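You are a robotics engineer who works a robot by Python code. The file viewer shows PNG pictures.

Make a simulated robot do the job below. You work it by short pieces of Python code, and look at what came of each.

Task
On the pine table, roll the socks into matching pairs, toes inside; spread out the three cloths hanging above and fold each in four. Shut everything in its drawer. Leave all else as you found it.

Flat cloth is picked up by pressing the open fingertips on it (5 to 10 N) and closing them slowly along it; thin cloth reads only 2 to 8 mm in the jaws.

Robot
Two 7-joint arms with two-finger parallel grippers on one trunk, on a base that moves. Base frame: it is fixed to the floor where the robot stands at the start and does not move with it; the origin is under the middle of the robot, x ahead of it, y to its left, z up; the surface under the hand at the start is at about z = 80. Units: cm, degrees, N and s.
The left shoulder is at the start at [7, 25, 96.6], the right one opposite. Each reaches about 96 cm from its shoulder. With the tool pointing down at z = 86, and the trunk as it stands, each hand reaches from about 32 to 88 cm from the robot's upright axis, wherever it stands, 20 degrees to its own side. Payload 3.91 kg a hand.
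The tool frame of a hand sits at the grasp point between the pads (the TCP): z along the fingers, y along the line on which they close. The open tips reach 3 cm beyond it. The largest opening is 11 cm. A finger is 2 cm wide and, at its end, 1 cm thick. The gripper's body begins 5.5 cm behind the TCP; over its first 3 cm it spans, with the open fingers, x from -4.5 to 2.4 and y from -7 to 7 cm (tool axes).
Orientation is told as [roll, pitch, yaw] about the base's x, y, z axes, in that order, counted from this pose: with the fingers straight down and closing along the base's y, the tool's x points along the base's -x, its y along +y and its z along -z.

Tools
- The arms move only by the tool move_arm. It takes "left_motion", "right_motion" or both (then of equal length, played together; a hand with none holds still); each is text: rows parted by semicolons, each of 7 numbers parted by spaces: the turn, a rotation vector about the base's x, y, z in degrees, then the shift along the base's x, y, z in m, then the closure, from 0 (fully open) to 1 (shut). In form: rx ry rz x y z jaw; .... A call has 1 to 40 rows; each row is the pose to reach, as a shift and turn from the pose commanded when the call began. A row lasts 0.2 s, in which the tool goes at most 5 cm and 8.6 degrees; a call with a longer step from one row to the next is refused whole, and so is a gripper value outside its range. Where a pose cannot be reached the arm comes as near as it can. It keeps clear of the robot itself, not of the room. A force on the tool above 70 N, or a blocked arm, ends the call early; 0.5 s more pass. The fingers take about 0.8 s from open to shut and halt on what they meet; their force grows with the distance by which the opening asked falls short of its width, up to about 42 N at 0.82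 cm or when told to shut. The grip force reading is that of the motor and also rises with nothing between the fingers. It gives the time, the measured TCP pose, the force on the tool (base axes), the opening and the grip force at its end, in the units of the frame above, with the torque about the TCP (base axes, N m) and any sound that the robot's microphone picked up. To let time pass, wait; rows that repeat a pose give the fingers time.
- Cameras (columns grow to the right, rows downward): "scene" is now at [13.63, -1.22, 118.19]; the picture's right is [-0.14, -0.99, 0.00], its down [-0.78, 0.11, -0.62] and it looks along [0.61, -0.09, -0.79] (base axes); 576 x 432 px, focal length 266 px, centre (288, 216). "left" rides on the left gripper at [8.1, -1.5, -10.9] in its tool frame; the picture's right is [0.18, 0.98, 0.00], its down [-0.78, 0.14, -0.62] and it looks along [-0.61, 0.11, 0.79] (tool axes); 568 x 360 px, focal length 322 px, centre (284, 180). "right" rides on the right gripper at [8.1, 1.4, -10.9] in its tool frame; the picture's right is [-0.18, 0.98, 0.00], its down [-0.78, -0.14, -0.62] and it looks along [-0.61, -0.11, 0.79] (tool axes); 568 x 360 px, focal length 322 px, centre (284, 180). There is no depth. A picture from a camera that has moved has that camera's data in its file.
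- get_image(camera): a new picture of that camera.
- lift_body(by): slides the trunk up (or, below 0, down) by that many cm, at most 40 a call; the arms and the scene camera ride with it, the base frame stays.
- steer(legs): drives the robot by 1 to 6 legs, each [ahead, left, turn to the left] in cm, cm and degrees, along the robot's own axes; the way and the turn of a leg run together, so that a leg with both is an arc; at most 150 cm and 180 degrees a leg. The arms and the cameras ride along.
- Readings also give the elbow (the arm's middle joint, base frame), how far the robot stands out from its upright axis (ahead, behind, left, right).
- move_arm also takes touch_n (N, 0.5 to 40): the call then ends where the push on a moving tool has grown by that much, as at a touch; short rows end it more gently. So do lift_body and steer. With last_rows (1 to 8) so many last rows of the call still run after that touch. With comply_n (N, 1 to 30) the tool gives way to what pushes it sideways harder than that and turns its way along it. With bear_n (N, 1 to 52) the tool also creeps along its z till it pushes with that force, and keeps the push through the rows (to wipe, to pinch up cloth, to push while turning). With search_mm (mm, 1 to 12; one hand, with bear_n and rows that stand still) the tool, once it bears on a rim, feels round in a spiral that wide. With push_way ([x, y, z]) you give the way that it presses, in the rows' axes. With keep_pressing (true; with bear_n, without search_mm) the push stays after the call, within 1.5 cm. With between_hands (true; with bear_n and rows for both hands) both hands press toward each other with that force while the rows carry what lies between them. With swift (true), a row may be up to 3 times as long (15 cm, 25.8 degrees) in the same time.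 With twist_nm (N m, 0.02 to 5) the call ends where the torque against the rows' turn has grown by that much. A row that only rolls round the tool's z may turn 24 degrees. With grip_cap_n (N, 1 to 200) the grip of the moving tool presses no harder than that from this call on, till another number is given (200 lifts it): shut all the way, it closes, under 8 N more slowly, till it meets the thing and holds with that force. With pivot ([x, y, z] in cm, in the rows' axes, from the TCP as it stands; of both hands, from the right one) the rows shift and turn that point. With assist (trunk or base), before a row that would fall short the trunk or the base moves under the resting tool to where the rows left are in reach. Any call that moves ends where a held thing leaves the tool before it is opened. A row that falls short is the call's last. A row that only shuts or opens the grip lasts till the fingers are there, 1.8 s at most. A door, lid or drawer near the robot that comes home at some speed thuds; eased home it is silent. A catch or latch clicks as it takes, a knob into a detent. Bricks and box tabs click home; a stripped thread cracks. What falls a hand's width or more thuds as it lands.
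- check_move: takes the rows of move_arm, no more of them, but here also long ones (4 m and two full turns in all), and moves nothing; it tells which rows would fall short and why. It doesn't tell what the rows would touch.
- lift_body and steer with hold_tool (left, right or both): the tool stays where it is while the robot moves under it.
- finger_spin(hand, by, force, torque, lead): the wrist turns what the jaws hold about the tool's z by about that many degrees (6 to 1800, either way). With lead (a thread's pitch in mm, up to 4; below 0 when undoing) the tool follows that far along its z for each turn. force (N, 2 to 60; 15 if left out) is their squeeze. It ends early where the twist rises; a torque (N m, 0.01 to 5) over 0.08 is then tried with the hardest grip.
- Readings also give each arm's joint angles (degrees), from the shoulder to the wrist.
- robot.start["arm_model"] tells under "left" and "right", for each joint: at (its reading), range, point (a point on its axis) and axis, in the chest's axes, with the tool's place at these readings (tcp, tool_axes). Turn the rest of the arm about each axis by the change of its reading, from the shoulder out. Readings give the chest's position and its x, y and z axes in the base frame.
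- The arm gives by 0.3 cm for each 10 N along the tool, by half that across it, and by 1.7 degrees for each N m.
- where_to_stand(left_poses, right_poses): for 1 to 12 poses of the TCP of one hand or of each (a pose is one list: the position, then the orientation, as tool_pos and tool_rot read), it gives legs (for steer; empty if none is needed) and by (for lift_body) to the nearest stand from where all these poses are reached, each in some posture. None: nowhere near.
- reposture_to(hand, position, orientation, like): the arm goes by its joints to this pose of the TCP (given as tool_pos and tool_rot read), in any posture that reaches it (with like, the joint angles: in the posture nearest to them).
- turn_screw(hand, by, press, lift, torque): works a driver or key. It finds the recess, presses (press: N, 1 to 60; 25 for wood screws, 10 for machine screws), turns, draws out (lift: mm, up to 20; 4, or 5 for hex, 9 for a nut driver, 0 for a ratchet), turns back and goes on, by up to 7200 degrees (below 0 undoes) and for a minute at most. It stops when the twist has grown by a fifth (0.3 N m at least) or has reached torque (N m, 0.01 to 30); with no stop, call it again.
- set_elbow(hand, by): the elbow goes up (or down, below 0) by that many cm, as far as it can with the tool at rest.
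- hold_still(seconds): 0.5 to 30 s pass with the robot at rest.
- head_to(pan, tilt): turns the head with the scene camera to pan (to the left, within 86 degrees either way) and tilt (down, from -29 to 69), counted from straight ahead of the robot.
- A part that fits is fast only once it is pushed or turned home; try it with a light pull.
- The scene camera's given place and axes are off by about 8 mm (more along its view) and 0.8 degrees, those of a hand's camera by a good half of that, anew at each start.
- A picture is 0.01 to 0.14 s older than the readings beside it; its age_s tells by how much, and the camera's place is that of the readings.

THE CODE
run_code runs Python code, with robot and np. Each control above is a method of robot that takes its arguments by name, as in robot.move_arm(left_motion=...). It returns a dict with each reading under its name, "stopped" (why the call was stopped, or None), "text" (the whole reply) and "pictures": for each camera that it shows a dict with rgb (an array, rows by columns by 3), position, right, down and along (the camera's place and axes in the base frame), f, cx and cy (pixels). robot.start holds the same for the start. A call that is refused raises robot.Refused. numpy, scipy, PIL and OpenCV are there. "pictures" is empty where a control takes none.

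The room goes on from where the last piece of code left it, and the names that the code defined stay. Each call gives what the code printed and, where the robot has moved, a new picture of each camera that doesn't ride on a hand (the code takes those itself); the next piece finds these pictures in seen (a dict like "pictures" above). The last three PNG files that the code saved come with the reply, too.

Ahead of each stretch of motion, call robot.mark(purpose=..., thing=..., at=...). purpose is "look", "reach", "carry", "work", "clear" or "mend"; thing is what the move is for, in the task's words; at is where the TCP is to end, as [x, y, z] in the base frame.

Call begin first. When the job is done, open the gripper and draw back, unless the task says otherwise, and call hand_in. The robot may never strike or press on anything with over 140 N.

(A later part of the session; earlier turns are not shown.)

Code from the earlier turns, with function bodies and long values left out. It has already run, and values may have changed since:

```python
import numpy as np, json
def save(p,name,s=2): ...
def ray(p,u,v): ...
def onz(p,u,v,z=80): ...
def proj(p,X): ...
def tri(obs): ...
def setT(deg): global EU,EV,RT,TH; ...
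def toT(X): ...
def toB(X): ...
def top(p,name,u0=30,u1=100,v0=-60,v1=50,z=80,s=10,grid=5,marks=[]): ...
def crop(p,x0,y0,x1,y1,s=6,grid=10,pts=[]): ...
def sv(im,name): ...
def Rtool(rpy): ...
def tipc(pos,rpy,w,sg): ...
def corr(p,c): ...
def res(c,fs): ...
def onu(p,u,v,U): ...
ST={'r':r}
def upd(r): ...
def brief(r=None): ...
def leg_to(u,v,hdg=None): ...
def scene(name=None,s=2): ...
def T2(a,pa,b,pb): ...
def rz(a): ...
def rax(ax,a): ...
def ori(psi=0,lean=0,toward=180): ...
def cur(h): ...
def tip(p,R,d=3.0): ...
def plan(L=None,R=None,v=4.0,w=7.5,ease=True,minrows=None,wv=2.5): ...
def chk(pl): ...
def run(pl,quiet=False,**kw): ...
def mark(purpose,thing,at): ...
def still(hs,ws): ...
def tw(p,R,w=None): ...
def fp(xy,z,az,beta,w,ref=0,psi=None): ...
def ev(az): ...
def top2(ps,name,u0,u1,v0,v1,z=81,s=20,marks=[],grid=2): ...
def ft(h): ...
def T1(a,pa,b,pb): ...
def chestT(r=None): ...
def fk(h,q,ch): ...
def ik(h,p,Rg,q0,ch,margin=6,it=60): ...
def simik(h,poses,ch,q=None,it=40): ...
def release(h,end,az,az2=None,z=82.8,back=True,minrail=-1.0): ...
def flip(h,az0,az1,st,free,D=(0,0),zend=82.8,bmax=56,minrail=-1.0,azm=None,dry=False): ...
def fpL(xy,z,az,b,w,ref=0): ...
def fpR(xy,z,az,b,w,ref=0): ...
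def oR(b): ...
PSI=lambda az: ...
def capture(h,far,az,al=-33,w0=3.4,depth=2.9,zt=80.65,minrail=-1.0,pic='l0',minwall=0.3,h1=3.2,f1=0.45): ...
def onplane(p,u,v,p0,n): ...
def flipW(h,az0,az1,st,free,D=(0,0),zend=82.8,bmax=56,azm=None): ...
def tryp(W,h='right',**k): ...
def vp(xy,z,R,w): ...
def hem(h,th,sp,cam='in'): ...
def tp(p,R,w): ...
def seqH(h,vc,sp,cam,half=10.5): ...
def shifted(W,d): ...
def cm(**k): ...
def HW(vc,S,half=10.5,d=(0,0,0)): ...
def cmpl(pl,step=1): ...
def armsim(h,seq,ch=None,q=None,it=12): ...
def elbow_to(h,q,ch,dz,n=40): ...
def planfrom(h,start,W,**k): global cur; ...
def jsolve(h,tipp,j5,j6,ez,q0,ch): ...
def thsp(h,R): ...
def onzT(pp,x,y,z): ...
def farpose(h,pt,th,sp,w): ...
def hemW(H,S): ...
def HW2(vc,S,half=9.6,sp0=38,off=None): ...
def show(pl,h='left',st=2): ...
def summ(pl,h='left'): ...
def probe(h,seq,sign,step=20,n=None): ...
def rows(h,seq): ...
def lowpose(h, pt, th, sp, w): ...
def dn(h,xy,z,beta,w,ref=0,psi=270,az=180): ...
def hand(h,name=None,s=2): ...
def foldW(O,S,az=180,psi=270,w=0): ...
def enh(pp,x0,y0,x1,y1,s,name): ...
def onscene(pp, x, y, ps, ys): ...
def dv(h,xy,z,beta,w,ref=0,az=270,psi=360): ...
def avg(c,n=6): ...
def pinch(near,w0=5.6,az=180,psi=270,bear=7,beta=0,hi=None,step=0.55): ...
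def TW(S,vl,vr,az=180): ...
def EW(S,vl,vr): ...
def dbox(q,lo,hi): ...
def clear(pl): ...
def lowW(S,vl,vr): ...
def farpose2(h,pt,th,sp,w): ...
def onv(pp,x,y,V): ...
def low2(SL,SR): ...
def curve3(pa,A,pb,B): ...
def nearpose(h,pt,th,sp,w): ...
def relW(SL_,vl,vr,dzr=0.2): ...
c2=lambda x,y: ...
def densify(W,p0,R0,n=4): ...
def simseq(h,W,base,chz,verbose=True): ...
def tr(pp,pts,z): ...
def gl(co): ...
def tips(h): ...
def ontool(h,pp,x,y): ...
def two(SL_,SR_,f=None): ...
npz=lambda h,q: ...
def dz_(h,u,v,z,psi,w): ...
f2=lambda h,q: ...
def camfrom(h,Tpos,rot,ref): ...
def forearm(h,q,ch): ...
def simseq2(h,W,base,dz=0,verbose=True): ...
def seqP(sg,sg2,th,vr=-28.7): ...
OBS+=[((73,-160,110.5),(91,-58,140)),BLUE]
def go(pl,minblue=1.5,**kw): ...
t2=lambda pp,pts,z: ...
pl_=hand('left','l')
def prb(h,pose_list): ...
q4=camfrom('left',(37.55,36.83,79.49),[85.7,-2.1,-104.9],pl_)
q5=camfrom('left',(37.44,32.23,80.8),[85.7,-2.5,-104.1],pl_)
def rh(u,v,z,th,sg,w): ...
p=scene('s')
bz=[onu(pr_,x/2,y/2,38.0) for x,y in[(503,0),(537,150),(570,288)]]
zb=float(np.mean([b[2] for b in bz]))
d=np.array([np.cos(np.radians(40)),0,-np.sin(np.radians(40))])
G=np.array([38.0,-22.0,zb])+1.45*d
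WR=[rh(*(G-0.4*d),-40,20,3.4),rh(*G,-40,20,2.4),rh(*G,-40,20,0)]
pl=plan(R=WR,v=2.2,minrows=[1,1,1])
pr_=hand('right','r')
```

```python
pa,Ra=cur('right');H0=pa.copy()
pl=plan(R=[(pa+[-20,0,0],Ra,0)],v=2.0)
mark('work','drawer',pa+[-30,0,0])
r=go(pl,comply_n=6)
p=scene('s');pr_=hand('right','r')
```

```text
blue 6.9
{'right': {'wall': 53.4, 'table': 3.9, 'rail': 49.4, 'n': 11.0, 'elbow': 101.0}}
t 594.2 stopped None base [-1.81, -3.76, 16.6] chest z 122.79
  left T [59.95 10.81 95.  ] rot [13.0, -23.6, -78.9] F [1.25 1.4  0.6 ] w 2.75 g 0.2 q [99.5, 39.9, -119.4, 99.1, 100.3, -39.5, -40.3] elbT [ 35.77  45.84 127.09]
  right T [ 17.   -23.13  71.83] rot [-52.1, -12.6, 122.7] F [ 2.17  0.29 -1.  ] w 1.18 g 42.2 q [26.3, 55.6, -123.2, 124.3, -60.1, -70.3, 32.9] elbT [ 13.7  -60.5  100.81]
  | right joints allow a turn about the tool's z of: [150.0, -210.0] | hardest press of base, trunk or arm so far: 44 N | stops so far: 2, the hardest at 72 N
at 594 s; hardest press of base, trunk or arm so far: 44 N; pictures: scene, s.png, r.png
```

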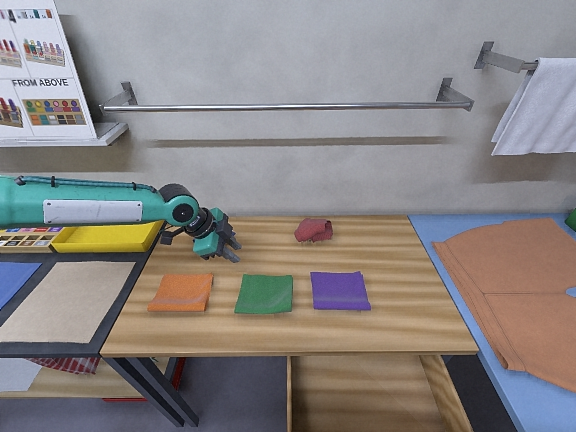

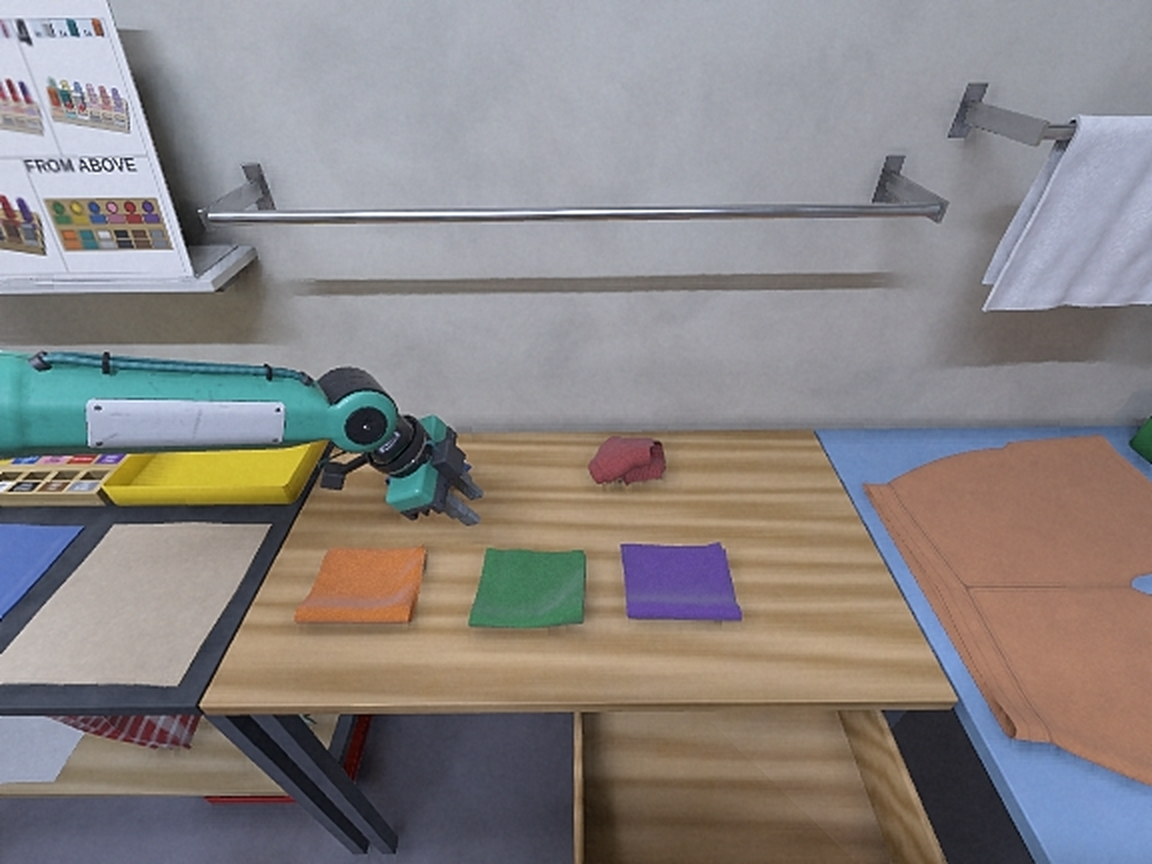

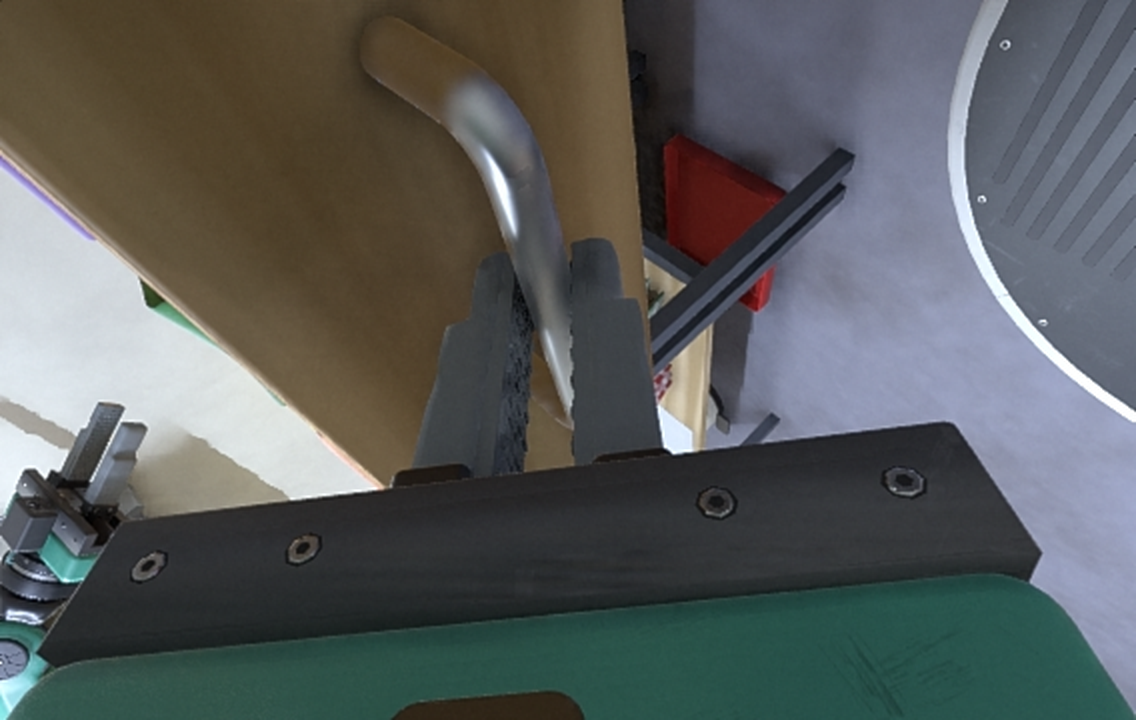

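```python
pa,Ra=cur('right')
pl=plan(R=[(pa+[-12,0,0],Ra,0)],v=1.0,ease=False)
r=go(pl,comply_n=6,touch_n=8)
print(cur('right')[0]-H0)
robot.mark(purpose='look',thing='drawer',at=[round(float(x),1) for x in toB(cur('right')[0])])
upd(robot.head_to(pan=-12,tilt=56))
p=scene('s')
```

```text
blue 11.3
{'right': {'wall': 73.4, 'table': 13.9, 'rail': 66.5, 'n': 12.0, 'elbow': 97.6}}
t 599.4 stopped None base [-1.81, -3.76, 16.6] chest z 122.78
  left T [59.95 10.8  95.01] rot [13.0, -23.6, -78.9] F [1.22 1.62 0.6 ] w 2.75 g 0.0 q [99.5, 39.8, -119.4, 99.0, 100.4, -39.6, -40.4] elbT [ 35.75  45.75 127.11]
  right T [  5.13 -23.1   71.75] rot [-52.0, -12.6, 122.7] F [ 3.13  1.04 -5.7 ] w 1.18 g 42.3 q [11.4, 52.9, -125.9, 120.7, -72.8, -80.2, 33.5] elbT [  7.98 -59.4   97.71]
  | right joints allow a turn about the tool's z of: [140.0, -210.0] | hardest press of base, trunk or arm so far: 44 N | stops so far: 2, the hardest at 72 N
[-31.91   0.01  -0.24]
at 601 s; hardest press of base, trunk or arm so far: 44 N; pictures: scene, s.png
```

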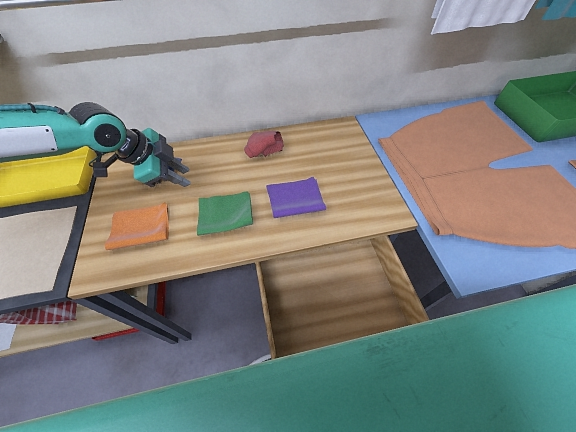

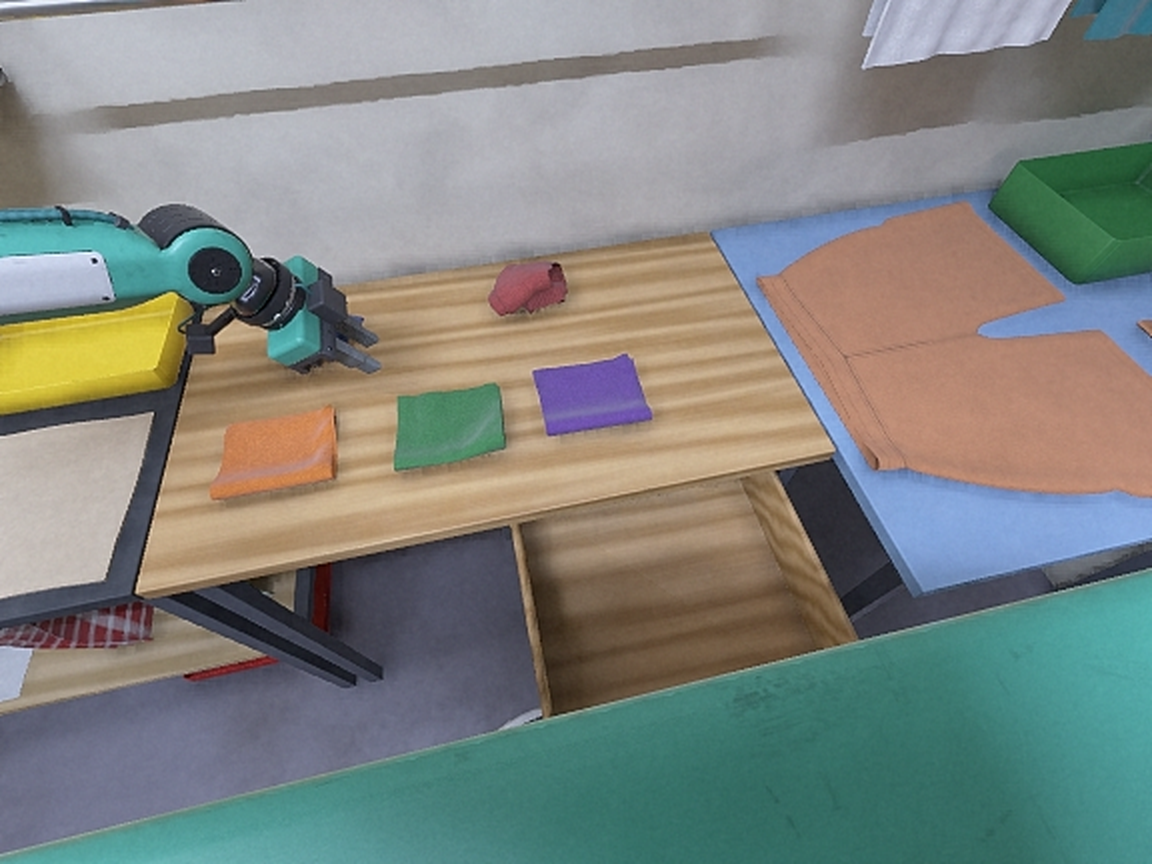

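```python
DU=float(cur('right')[0][0]-H0[0]);print(DU)
OBS[:]=[o for o in OBS if not (o[0][1]==-43 or o[0][1]==-29.2)]
DR=[((41.5+DU,-43,64.3),(43.4+DU,-2.6,77.2)),((41.5+DU,-4.6,65),(45,-3,76.3)),((41.5+DU,-42.6,65),(45,-40.6,76.3)),((41.5+DU,-43,64),(60,-2.6,66.6)),((37.2+DU,-29.2,70.2),(42+DU,-15.4,71.8))]
OBS+=DR
t0=ft('right');d=np.array([np.cos(np.radians(40)),0,-np.sin(np.radians(40))])
WR=[rh(*(t0-0.3*d),-40,20,3.0),rh(*(t0-3.4*d),-40,20,3.4),rh(5.5,-21.5,79,-42,22,3.6),rh(13,-20.5,84.5,-42,22,4),rh(27,-19,85,-40,21,4.2)]
CP=np.array([onzT(p,533,370,81),onzT(p,628,355,81),onzT(p,651,417,81),onzT(p,548,434,81)]);print(CP,CP.mean(0))
pa,Ra=cur('left')
WL=[(pa,Ra,2.75),(pa,Ra,2.75),tp((59,3,92),hem('left',-82,18,'out'),3),tp((59,-8,90),hem('left',-87,8,'out'),3),dz_('left',59.3,-16.8,85,270,3)]
pl=plan(L=WL,R=WR,minrows=[2,1.3,1,1,1]);print(summ(pl,'left'));print(summ(pl,'right'))
go(pl,dry=True)
```

```text
-31.915729634443128
[[ 63.77 -10.48  81.  ]
 [ 63.5  -25.19  81.  ]
 [ 51.5  -25.2   81.  ]
 [ 51.86 -10.51  81.  ]] [ 57.66 -17.85  81.  ]
end q [  91.  -10. -120.   59.  108.  -65.  -25.] elb 122..129 j5 99..108 maxstep 8 err 0.0
end q [  37.   62. -112.  144.  -37.  -69.   13.] elb 98..106 j5 -76..-37 maxstep 9 err 4.5
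blue 14.8
{'left': {'wall': 24.2, 'table': 13.5, 'rail': 12.3, 'n': 13.0, 'elbow': 122.3}, 'right': {'wall': 64.4, 'table': 4.3, 'rail': 52.6, 'n': 13.0, 'elbow': 97.7}}
right hand would fall short: row 8, 9, 10, 11, 12, 13 (row 8: joint 4 at its end (1 is at the shoulder); short by 1.5 cm and 0.0 degrees; the last pose is in reach with the trunk moved by 5.0 cm; with assist the robot looks for a place from which the rows are in reach)
at 601 s; hardest press of base, trunk or arm so far: 44 N; pictures: scene
```

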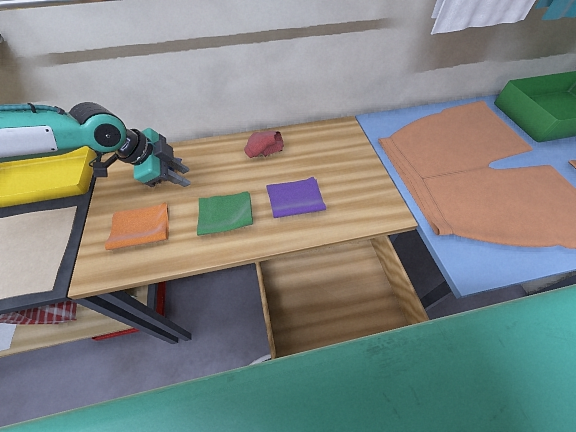

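```python
bx=toT(np.r_[ST['r']['robot x, y, heading'][:2],0])
Wr=[rh(4.5,-22,81,-40,20,3.4),rh(13,-20.5,83.5,-38,22,4),rh(27,-19,84,-30,21,4.2),rh(40,-17.8,81,-10,20,4.2),rh(36,-17,85,-25,18,0),rh(36,-13,78,-50,12,0),rh(37,-13,67.8,-55,10,0),rh(33,-8,84,-40,14,3),rh(40,6,81,-10,20,4.2),rh(33,4,90,-30,18,0),rh(33,-30,90,-45,10,0),rh(37,-32,67.8,-58,5,0),rh(25,-32,67.8,-58,5,0)]
simseq2('right',Wr,bx[:2],9)
Wl=[tp((59,3,92),hem('left',-82,18,'out'),3),dz_('left',59.3,-17.8,81,270,3),dz_('left',46,-17.8,81,270,3),dz_('left',58,3,81,270,3),dz_('left',46,6,81,270,3),dz_('left',58,26,81,270,3)]
simseq2('left',Wl,bx[:2],9)
```

```text
[  4.5 -22.   81. ] [   8.   53. -127.  123.  -75.  -83.   32.] el [  6. -60. 107.] err 0.0 j6 -81 blue 22.2
   [ 13.  -20.5  83.5] [  18.   56. -124.  130.  -69.  -76.   28.] el [ 10. -61. 109.] err 0.0 j6 -76 blue 22.0
   [ 27. -19.  84.] [  29.   54. -115.  127.  -58.  -69.   26.] el [ 15. -60. 110.] err 0.0 j6 -69 blue 17.2
   [ 40.  -17.8  81. ] [  33.   45. -110.  105.  -70.  -69.   36.] el [ 20. -55. 107.] err 0.0 j6 -69 blue 10.6
   [ 36. -17.  85.] [  35.   49. -109.  123.  -50.  -69.   23.] el [ 19. -58. 109.] err 0.0 j6 -68 blue 11.9
   [ 36. -13.  78.] [  38.   40. -105.  118.  -14.  -68.   14.] el [ 24. -53. 106.] err 0.0 j6 -68 blue 16.2
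   [ 37.  -13.   67.8] [  35.   34. -105.  101.  -12.  -59.   17.] el [ 24. -49. 104.] err 0.0 j6 -59 blue 13.1
   [33. -8. 84.] [  35.   34. -106.  125.  -26.  -81.   13.] el [ 23. -49. 104.] err 0.0 j6 -65 blue 14.1
   [40.  6. 81.] [  33.   13. -110.   92.  -55.  -78.   22.] el [ 25. -35.  99.] err 0.0 j6 -78 blue 13.8
   [33.  4. 90.] [  33.   17. -103.  120.  -33.  -89.    4.] el [ 25. -39.  99.] err 0.0 j6 -80 blue 13.9
   [ 33. -30.  90.] [  41.   74. -105.  140.  -22.  -58.   13.] el [ 12. -66. 122.] err 0.0 j6 -58 blue 14.7
   [ 37.  -32.   67.8] [  38.   54. -107.  104.  -12.  -46.   18.] el [ 19. -60. 112.] err 0.0 j6 -46 blue 8.2
   [ 25.  -32.   67.8] [  26.   58. -109.  111.  -28.  -54.   26.] el [ 14. -61. 111.] err 0.0 j6 -48 blue 8.1
   [59.  3. 92.] [  93.   25. -124.   92.   93.  -38.  -27.] el [ 41.  37. 133.] err 0.0 j6 -38 blue 60.6
   [ 59.3 -17.8  81. ] [  75.  -16. -123.   40.  103.  -60.  -32.] el [ 40.   9. 121.] err 0.0 j6 -41 blue 32.0
   [ 46.  -17.8  81. ] [  82.  -12. -128.   73.   93.  -53.   -3.] el [ 42.  12. 125.] err 0.0 j6 -53 blue 32.0
   [58.  3. 81.] [  84.   11. -129.   74.   96.  -50.  -27.] el [ 43.  28. 127.] err 0.0 j6 -50 blue 36.3
   [46.  6. 81.] [  88.   17. -135.   99.   79.  -45.   -3.] el [ 43.  32. 129.] err 0.0 j6 -45 blue 50.8
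   [58. 26. 81.] [  87.   35. -133.   81.   96.  -46.  -45.] el [ 38.  43. 129.] err 0.0 j6 -44 blue 57.6
at 601 s; hardest press of base, trunk or arm so far: 44 N; pictures: none, as the robot has not moved
```

```python
WR=[rh(*(t0-0.3*d),-40,20,3.0),rh(*(t0-3.4*d),-40,20,3.4)]
mark('clear','drawer',WR[-1][0])
r=go(plan(R=WR,v=2.5,minrows=[2,1.3]),quiet=True)
mark('reach','purple cloth',(36.5,-19,82))
upd(robot.lift_body(by=9));brief()
lp=lambda u,v,z,sg=10,w=3: tp((u,v,z),hem('left',-90,sg,'out'),w)
WR=[rh(13,-20.5,84,-39,22,4),rh(26,-19,83.5,-36,21,4.2)]
WL=[tp((59,-1,96),hem('left',-84,17,'out'),3),lp(59.3,-12,89,12)]
pl=plan(L=WL,R=WR);print(summ(pl,'left'));print(summ(pl,'right'))
r=go(pl)
p=scene('s');pr_=hand('right','r');pl_=hand('left','l')
```

```text
blue 14.8
{'right': {'wall': 84.2, 'table': 4.3, 'rail': 76.4, 'n': 5.0, 'elbow': 97.8}}
t 605.0 stopped None base [-1.81, -3.76, 16.6] chest z 131.72
  left T [ 60.    10.78 103.9 ] rot [12.9, -23.6, -78.9] F [1.25 1.4  0.8 ] w 2.75 g 0.1 q [99.4, 39.8, -119.4, 98.9, 100.4, -39.6, -40.5] elbT [ 35.74  45.75 136.02]
  right T [  2.35 -22.97  82.94] rot [-51.9, -12.7, 122.3] F [0.98 0.12 0.  ] w 3.25 g 0.2 q [5.1, 54.3, -123.6, 122.7, -77.0, -81.4, 31.0] elbT [  5.18 -60.03 107.1 ]
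  | hardest press of base, trunk or arm so far: 44 N | stops so far: 2, the hardest at 72 N
end q [  86.    2. -120.   69.  105.  -50.  -28.] elb 128..136 j5 98..105 maxstep 7 err 0.0
end q [  27.   56. -112.  129.  -52.  -66.   24.] elb 108..110 j5 -76..-52 maxstep 5 err 0.0
blue 18.1
{'left': {'wall': 24.2, 'table': 16.8, 'rail': 10.8, 'n': 8.0, 'elbow': 128.3}, 'right': {'wall': 66.1, 'table': 5.4, 'rail': 54.7, 'n': 8.0, 'elbow': 107.6}}
t 607.7 stopped None base [-1.81, -3.76, 16.6] chest z 131.8
  left T [ 59.23 -11.31  91.99] rot [0.2, -12.0, -73.1] F [1.24 0.99 0.2 ] w 3.05 g 0.1 q [86.7, 3.0, -119.5, 70.5, 103.0, -49.9, -26.5] elbT [ 44.14  21.86 128.51]
  right T [ 23.75 -20.15  85.15] rot [-55.4, -12.5, 123.7] F [ 0.38 -0.11  0.4 ] w 4.15 g 0.0 q [26.7, 56.1, -111.6, 129.7, -52.3, -65.8, 23.3] elbT [ 14.15 -60.63 110.21]
  | left joints allow a turn about the tool's z of: [140.0, -210.0] | right joints allow a turn about the tool's z of: [160.0, -210.0] | hardest press of base, trunk or arm so far: 44 N | stops so far: 2, the hardest at 72 N
at 608 s; hardest press of base, trunk or arm so far: 44 N; pictures: scene, s.png, r.png, l.png
```

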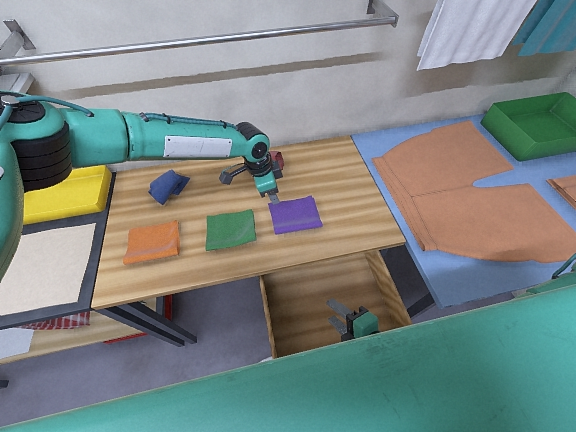

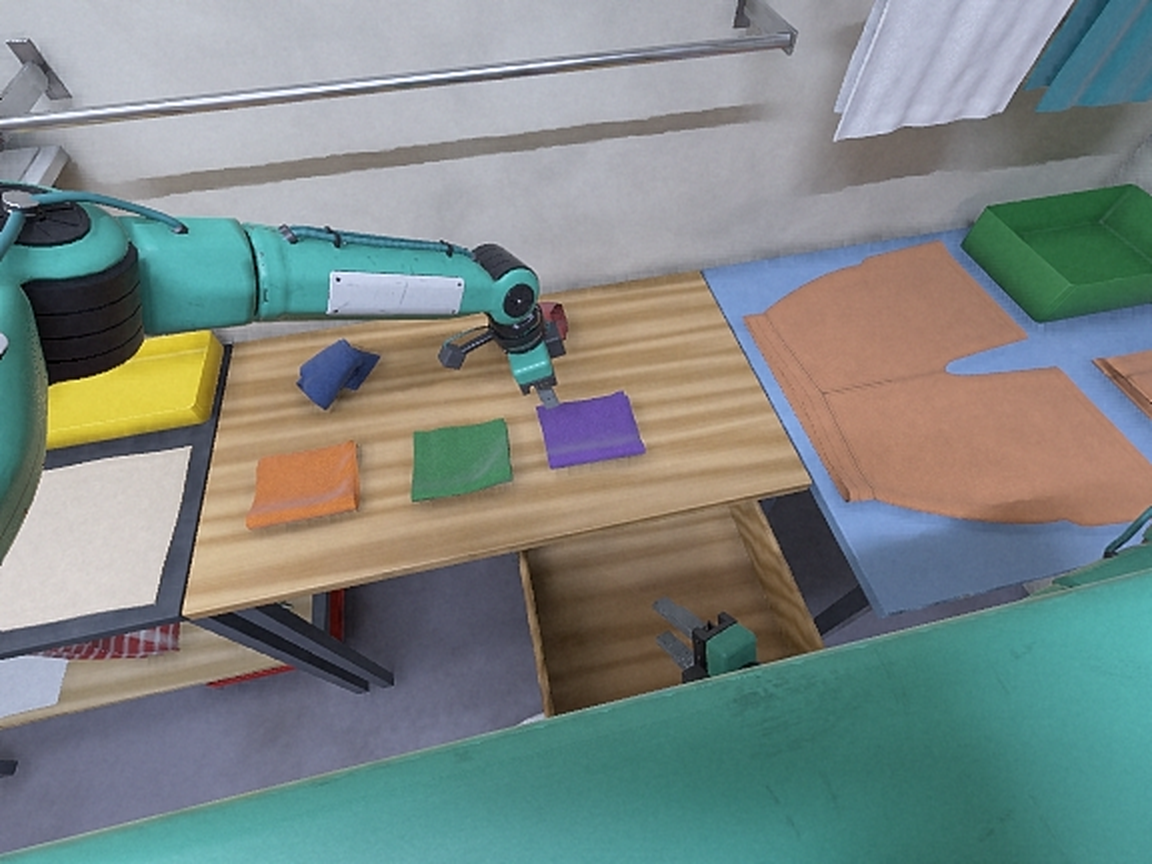

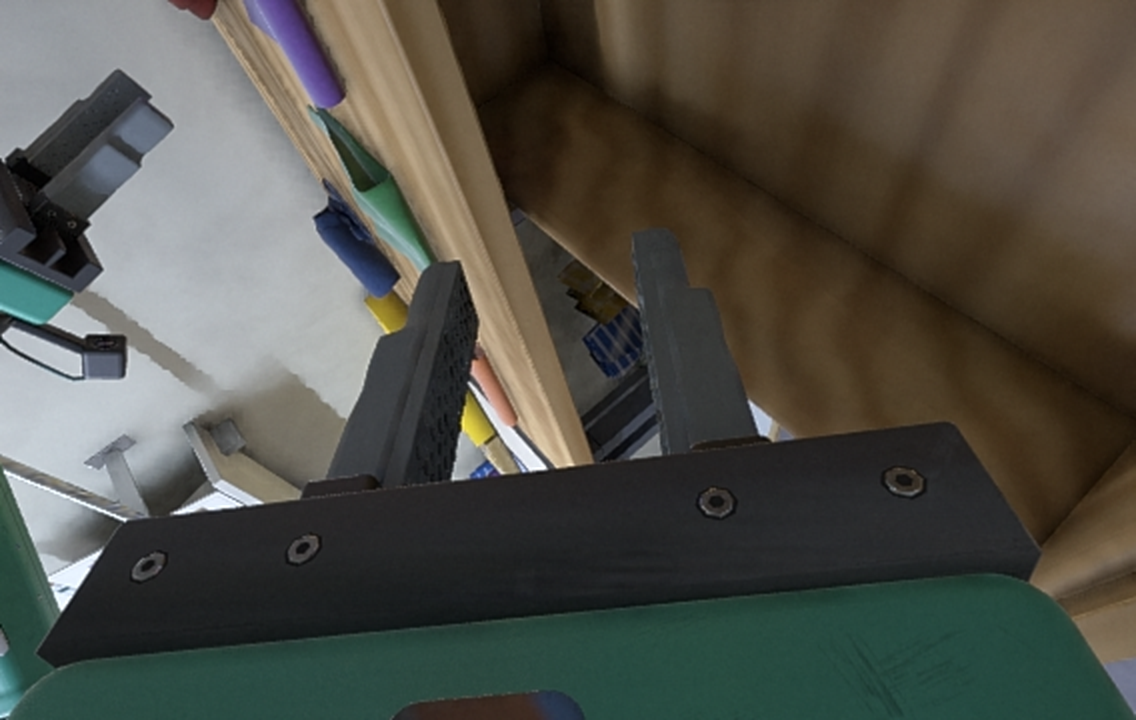

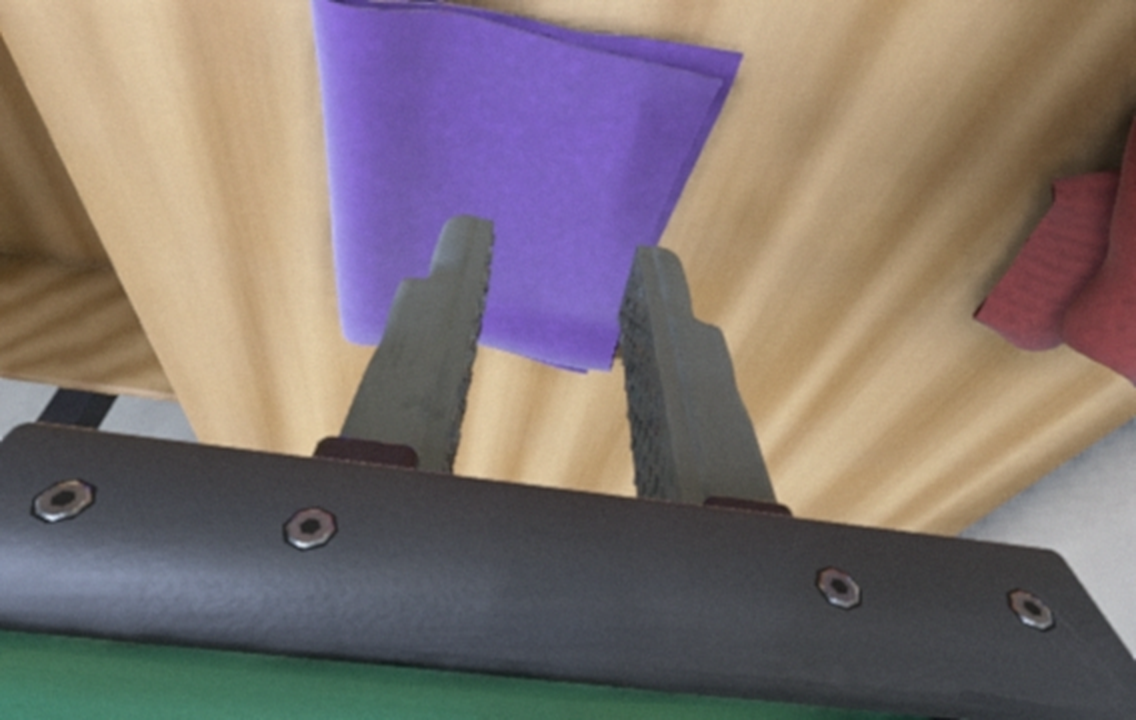

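```python
for zt in(74,75,76,77):
    print(zt,'scene L outer/inner',onzT(p,519.5,556,zt)[1],onzT(p,525,556,zt)[1],onzT(p,546,712,zt)[1],onzT(p,553,712,zt)[1],'Rcam top edge (far side)',onzT(pr_,525,213,zt)[:2],onzT(pr_,750,400,zt)[:2],'| R wall outer',onzT(p,762,505,zt)[1],onzT(p,822,645,zt)[1],'Lcam',onzT(pl_,0,378,zt)[:2],onzT(pl_,170,398,zt)[:2])
for v0 in(-4,-4.5,-5):
    print(v0,'back corner',onv(pr_,552,62,v0),'junction',onv(pr_,850,250,v0),'front corner',onv(pr_,1136,424,v0),onv(pr_,1045,542,v0))
for v0 in(-40,-40.5,-41): print(v0,'R junction',onv(p,735,518,v0),onv(p,793,652,v0),onv(pl_,5,253,v0),onv(pl_,105,265,v0))
sv(np.hstack([enh(crop(p,245,265,300,365,s=7)),enh(crop(p,355,240,425,340,s=7))]),'c')
```

```text
74 scene L outer/inner -3.45 -4.26 -3.49 -4.37 Rcam top edge (far side) [44.92 -0.79] [25.78  0.17] | R wall outer -42.47 -41.84 Lcam [ 23.68 -44.26] [ 35.32 -44.07]
75 scene L outer/inner -3.49 -4.29 -3.52 -4.39 Rcam top edge (far side) [42.96 -2.95] [25.16 -2.06] | R wall outer -42.0 -41.38 Lcam [ 24.94 -42.66] [ 36.14 -42.49]
76 scene L outer/inner -3.52 -4.31 -3.56 -4.41 Rcam top edge (far side) [41.   -5.12] [24.55 -4.29] | R wall outer -41.53 -40.91 Lcam [ 26.2  -41.07] [ 36.97 -40.9 ]
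77 scene L outer/inner -3.56 -4.34 -3.59 -4.44 Rcam top edge (far side) [39.04 -7.28] [23.93 -6.52] | R wall outer -41.05 -40.44 Lcam [ 27.45 -39.48] [ 37.8  -39.31]
-4 back corner [51.72 -4.   65.12] junction [26.81 -4.   65.88] front corner [13.1  -4.   66.03] [12.85 -4.   72.84]
-4.5 back corner [51.09 -4.5  65.54] junction [26.63 -4.5  66.28] front corner [13.17 -4.5  66.43] [12.92 -4.5  73.12]
-5 back corner [50.47 -5.   65.96] junction [26.45 -5.   66.69] front corner [13.24 -5.   66.83] [13.   -5.   73.39]
-40 R junction [ 42.95 -40.    67.74] [ 20.9  -40.    68.13] [ 21.41 -40.    65.82] [ 28.29 -40.    65.55]
-40.5 R junction [ 43.42 -40.5   66.51] [ 21.04 -40.5   66.91] [ 20.94 -40.5   65.36] [ 27.91 -40.5   65.09]
-41 R junction [ 43.89 -41.    65.29] [ 21.19 -41.    65.69] [ 20.47 -41.    64.91] [ 27.54 -41.    64.64]
Traceback (most recent call last):
  File "code246", line 6, in <module>
    sv(np.hstack([enh(crop(p,245,265,300,365,s=7)),enh(crop(p,355,240,425,340,s=7))]),'c')
                  ~~~^^^^^^^^^^^^^^^^^^^^^^^^^^^^^
TypeError: enh() missing 6 required positional arguments: 'x0', 'y0', 'x1', 'y1', 's', and 'name'
at 608 s; hardest press of base, trunk or arm so far: 44 N; pictures: none, as the robot has not moved
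```

```python
for o in DR: OBS.remove(o)
DR=[((9.5,-43,64.3),(11.5,-2.6,77.2)),((11.4,-41.6,65),(13.0,-3.3,75.7)),((11.4,-4.3,65),(52,-3.3,75.7)),((11.4,-41.6,65),(52,-40.6,75.7)),((11,-42,64),(52,-3,66.2)),((5.3,-29.2,70.2),(10,-15.4,71.8))]
OBS+=DR
print(onzT(pl_,741,55,80.3),onzT(pl_,612,369,81),onzT(pl_,316,5,81.2),onzT(pl_,342,335,81.2))
WR=[f2('right',(36.5,-18,79.6,-14,17,4.2)),f2('right',(39.9,-17.8,79.1,-10,15,4.2))]
WL=[lp(59.2,-16.2,84.5,10),lp(59.2,-17.2,81.3,10)]
pl=plan(L=WL,R=WR,v=3.5);print(summ(pl,'left'));print(summ(pl,'right'))
r=go(pl)
pr_=hand('right','r');pl_=hand('left','l')
print(tips('right'))
```

```text
[64.4  -9.66 80.3 ] [ 63.97 -25.25  81.  ] [ 51.35 -10.3   81.2 ] [ 50.94 -25.31  81.2 ]
end q [  76.   -8. -120.   51.  103.  -51.  -32.] elb 122..128 j5 103..104 maxstep 5 err 0.0
end q [  29.   43. -104.  106.  -67.  -72.   31.] elb 105..110 j5 -67..-54 maxstep 5 err 0.0
blue 10.8
{'left': {'wall': 24.3, 'table': 9.3, 'rail': 12.1, 'n': 6.0, 'elbow': 121.5}, 'right': {'wall': 56.5, 'table': 5.3, 'rail': 47.2, 'n': 6.0, 'elbow': 105.0}}
t 609.3 stopped None base [-1.81, -3.76, 16.6] chest z 131.76
  left T [ 59.23 -16.63  84.22] rot [-0.4, -10.2, -73.4] F [0.92 0.98 0.7 ] w 3.05 g 0.0 q [76.9, -8.1, -120.8, 52.4, 103.8, -50.5, -31.8] elbT [ 42.27  14.16 121.9 ]
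  right T [ 37.4  -18.56  81.67] rot [-80.5, -2.1, 121.5] F [1.17 0.07 0.1 ] w 4.15 g 0.0 q [29.1, 43.3, -104.9, 106.3, -67.8, -72.6, 30.5] elbT [ 18.42 -54.49 105.  ]
  | left joints allow a turn about the tool's z of: [140.0, -210.0] | right joints allow a turn about the tool's z of: [140.0, -220.0] | hardest press of base, trunk or arm so far: 44 N | stops so far: 2, the hardest at 72 N
[array([ 40.16, -18.77,  79.07]), array([ 40.87, -18.74,  83.21]), array([ 39.65, -16.84,  79.14]), array([ 40.36, -16.81,  83.28])]
at 609 s; hardest press of base, trunk or arm so far: 44 N; pictures: scene, r.png, l.png
```

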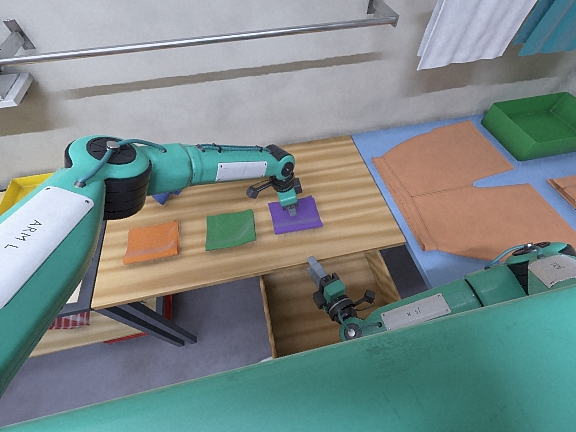

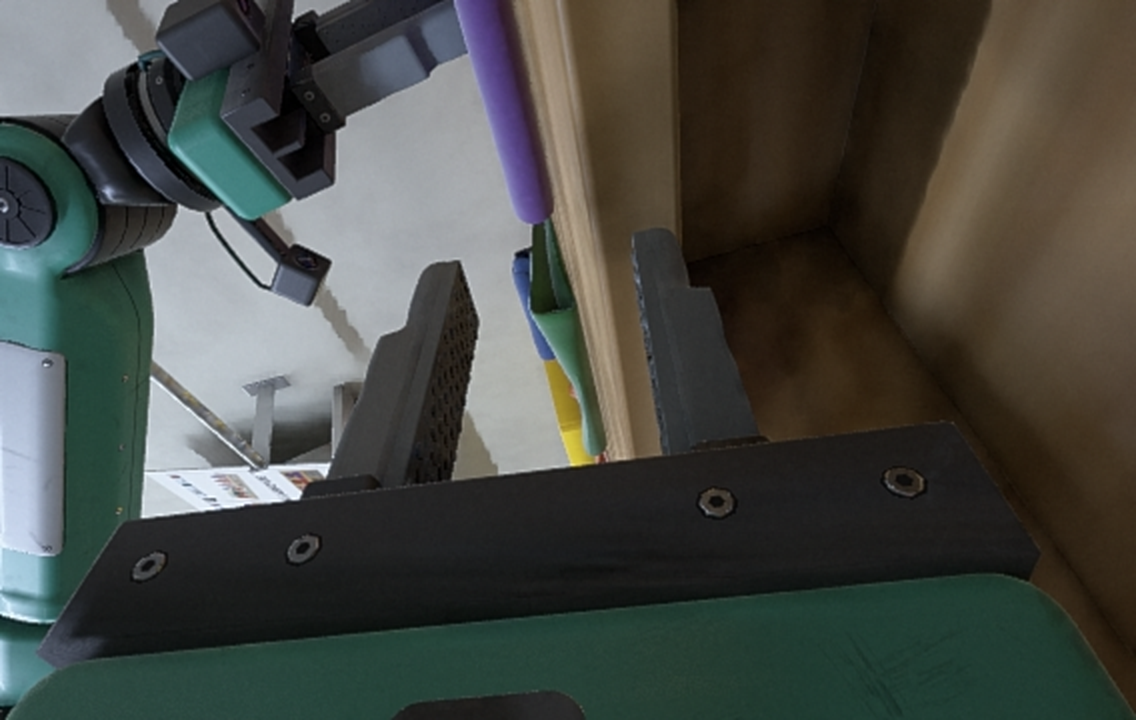

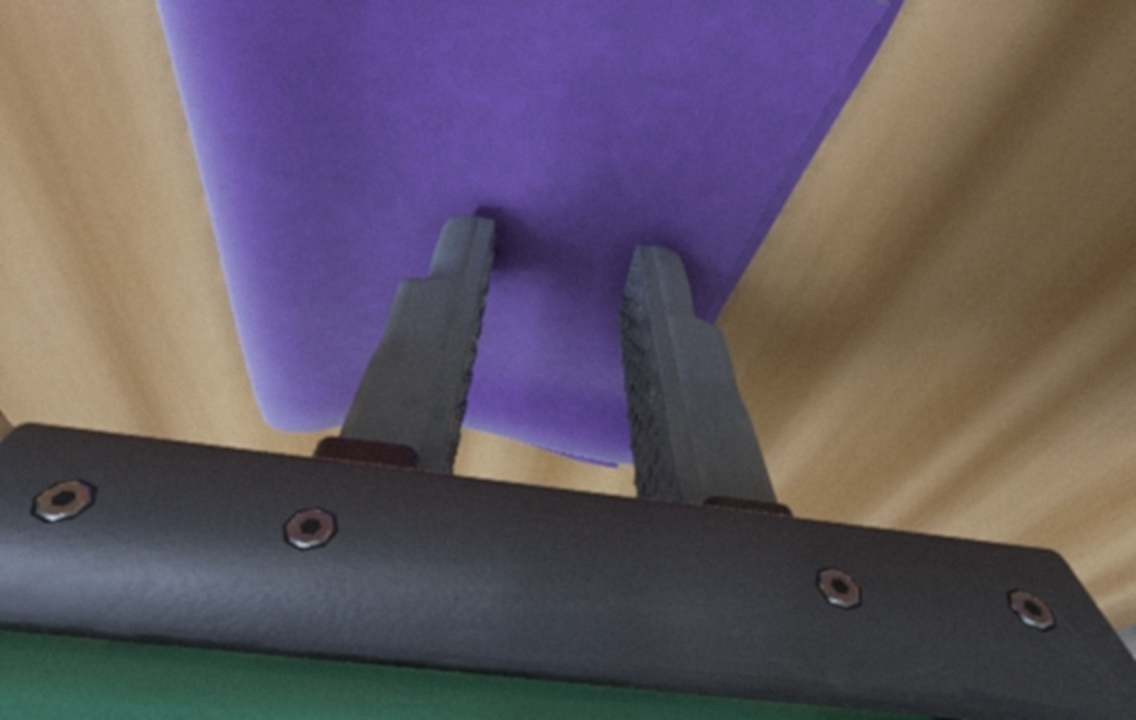

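```python
def press(h,pose,n=3.0):
    f0=ST['r'][h+'_contact_force'][2]
    r=go(plan(**{h[0].upper():[pose,pose]},minrows=[1,2],ease=False),bear_n=n,quiet=True)
    f=r[h+'_contact_force'][2]-f0;print('press %.1f N at tip z %.2f'%(f,ft(h)[2]));return f
mark('work','purple cloth',(45.5,-17,84))
f=press('left',lp(59.2,-17.2,80.85,10))
if f>2:
    t=ft('left');r=go(plan(L=[lp(t[0]-8.5,-17.2,t[2],10)],v=1.8),bear_n=3)
pr_=hand('right','r');pl_=hand('left','l');p=scene('s')
```

```text
{'left': {'wall': 24.3, 'table': 8.8, 'rail': 13.6, 'n': 3.0, 'elbow': 121.2}}
press -0.2 N at tip z 80.80
at 610 s; hardest press of base, trunk or arm so far: 44 N; pictures: scene, r.png, l.png, s.png
```

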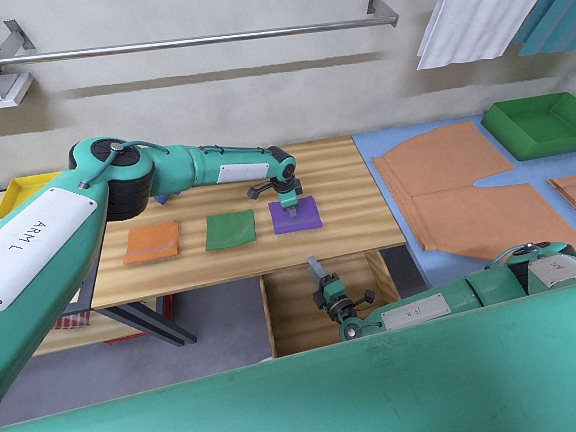

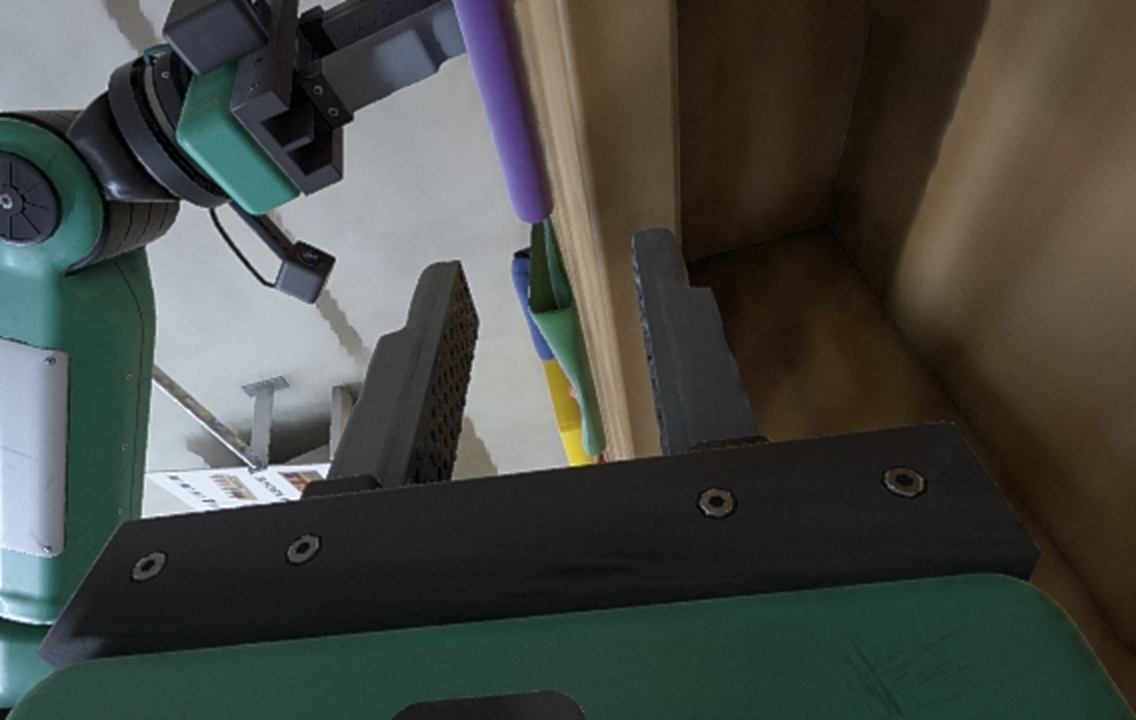

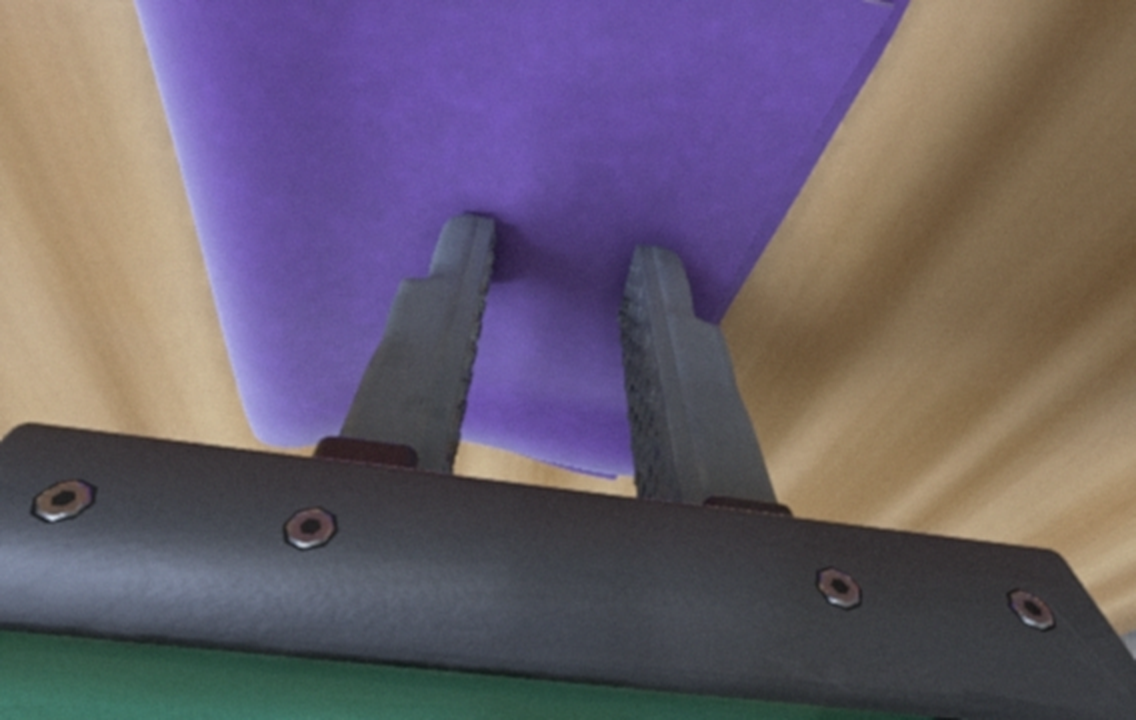

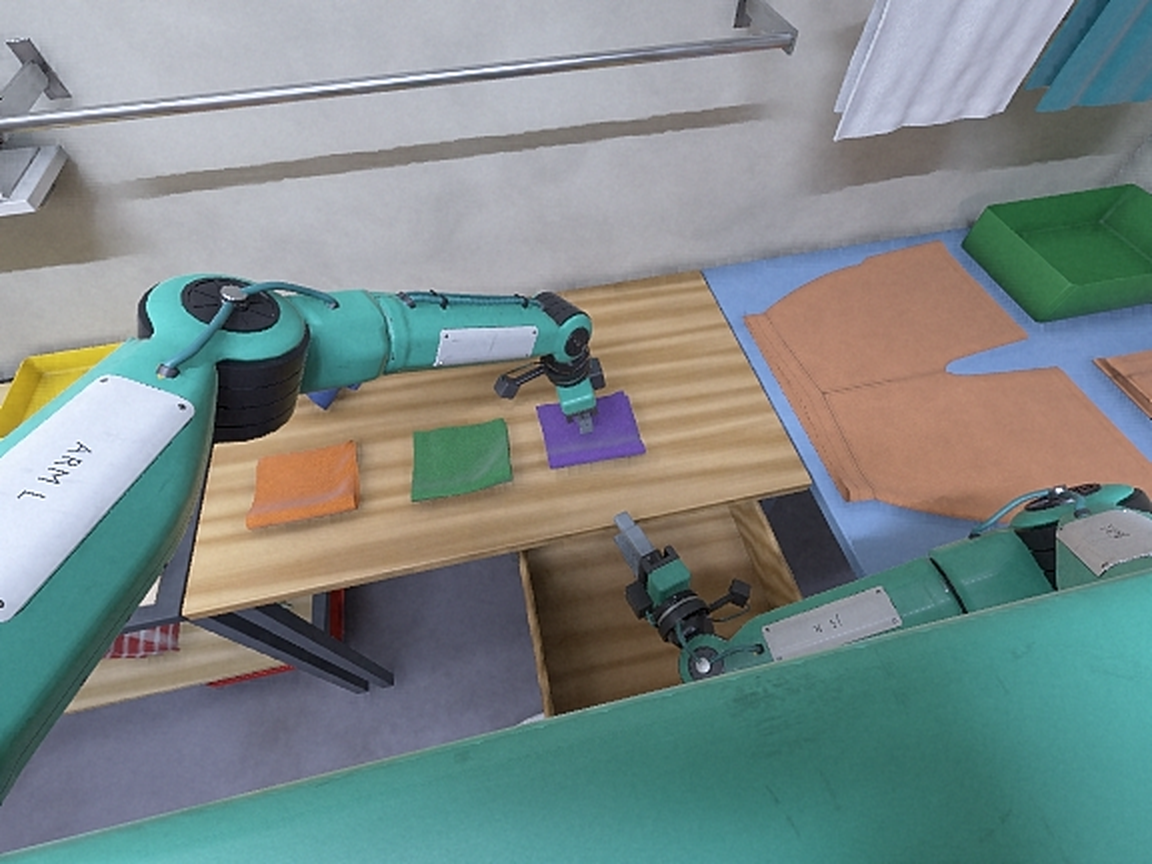

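```python
f=press('left',lp(59.2,-17.2,80.5,10))
if f>1.8:
    t=ft('left');r=go(plan(L=[lp(t[0]-8.5,-17.2,t[2],10)],v=1.8),bear_n=3)
pr_=hand('right','r');pl_=hand('left','l');p=scene('s')
```

```text
{'left': {'wall': 24.3, 'table': 8.5, 'rail': 13.8, 'n': 3.0, 'elbow': 120.9}}
press 3.0 N at tip z 80.60
{'left': {'wall': 25.3, 'table': 8.5, 'rail': 14.7, 'n': 6.0, 'elbow': 121.5}}
t 612.9 stopped None base [-1.81, -3.76, 16.6] chest z 131.76
  left T [ 50.74 -16.62  83.56] rot [-0.2, -10.2, -73.0] F [1.91 0.79 2.3 ] w 2.98 g 0.4 q [80.0, -5.1, -124.8, 71.5, 93.2, -44.7, -11.8] elbT [ 43.11  16.29 123.69]
  right T [ 37.37 -18.55  81.7 ] rot [-80.4, -2.2, 121.5] F [1.01 0.22 0.1 ] w 4.15 g 0.0 q [29.1, 43.4, -104.9, 106.4, -67.6, -72.5, 30.4] elbT [ 18.42 -54.49 105.  ]
  | left joints allow a turn about the tool's z of: [160.0, -190.0] | hardest press of base, trunk or arm so far: 44 N | stops so far: 2, the hardest at 72 N
at 613 s; hardest press of base, trunk or arm so far: 44 N; pictures: scene, r.png, l.png, s.png
```

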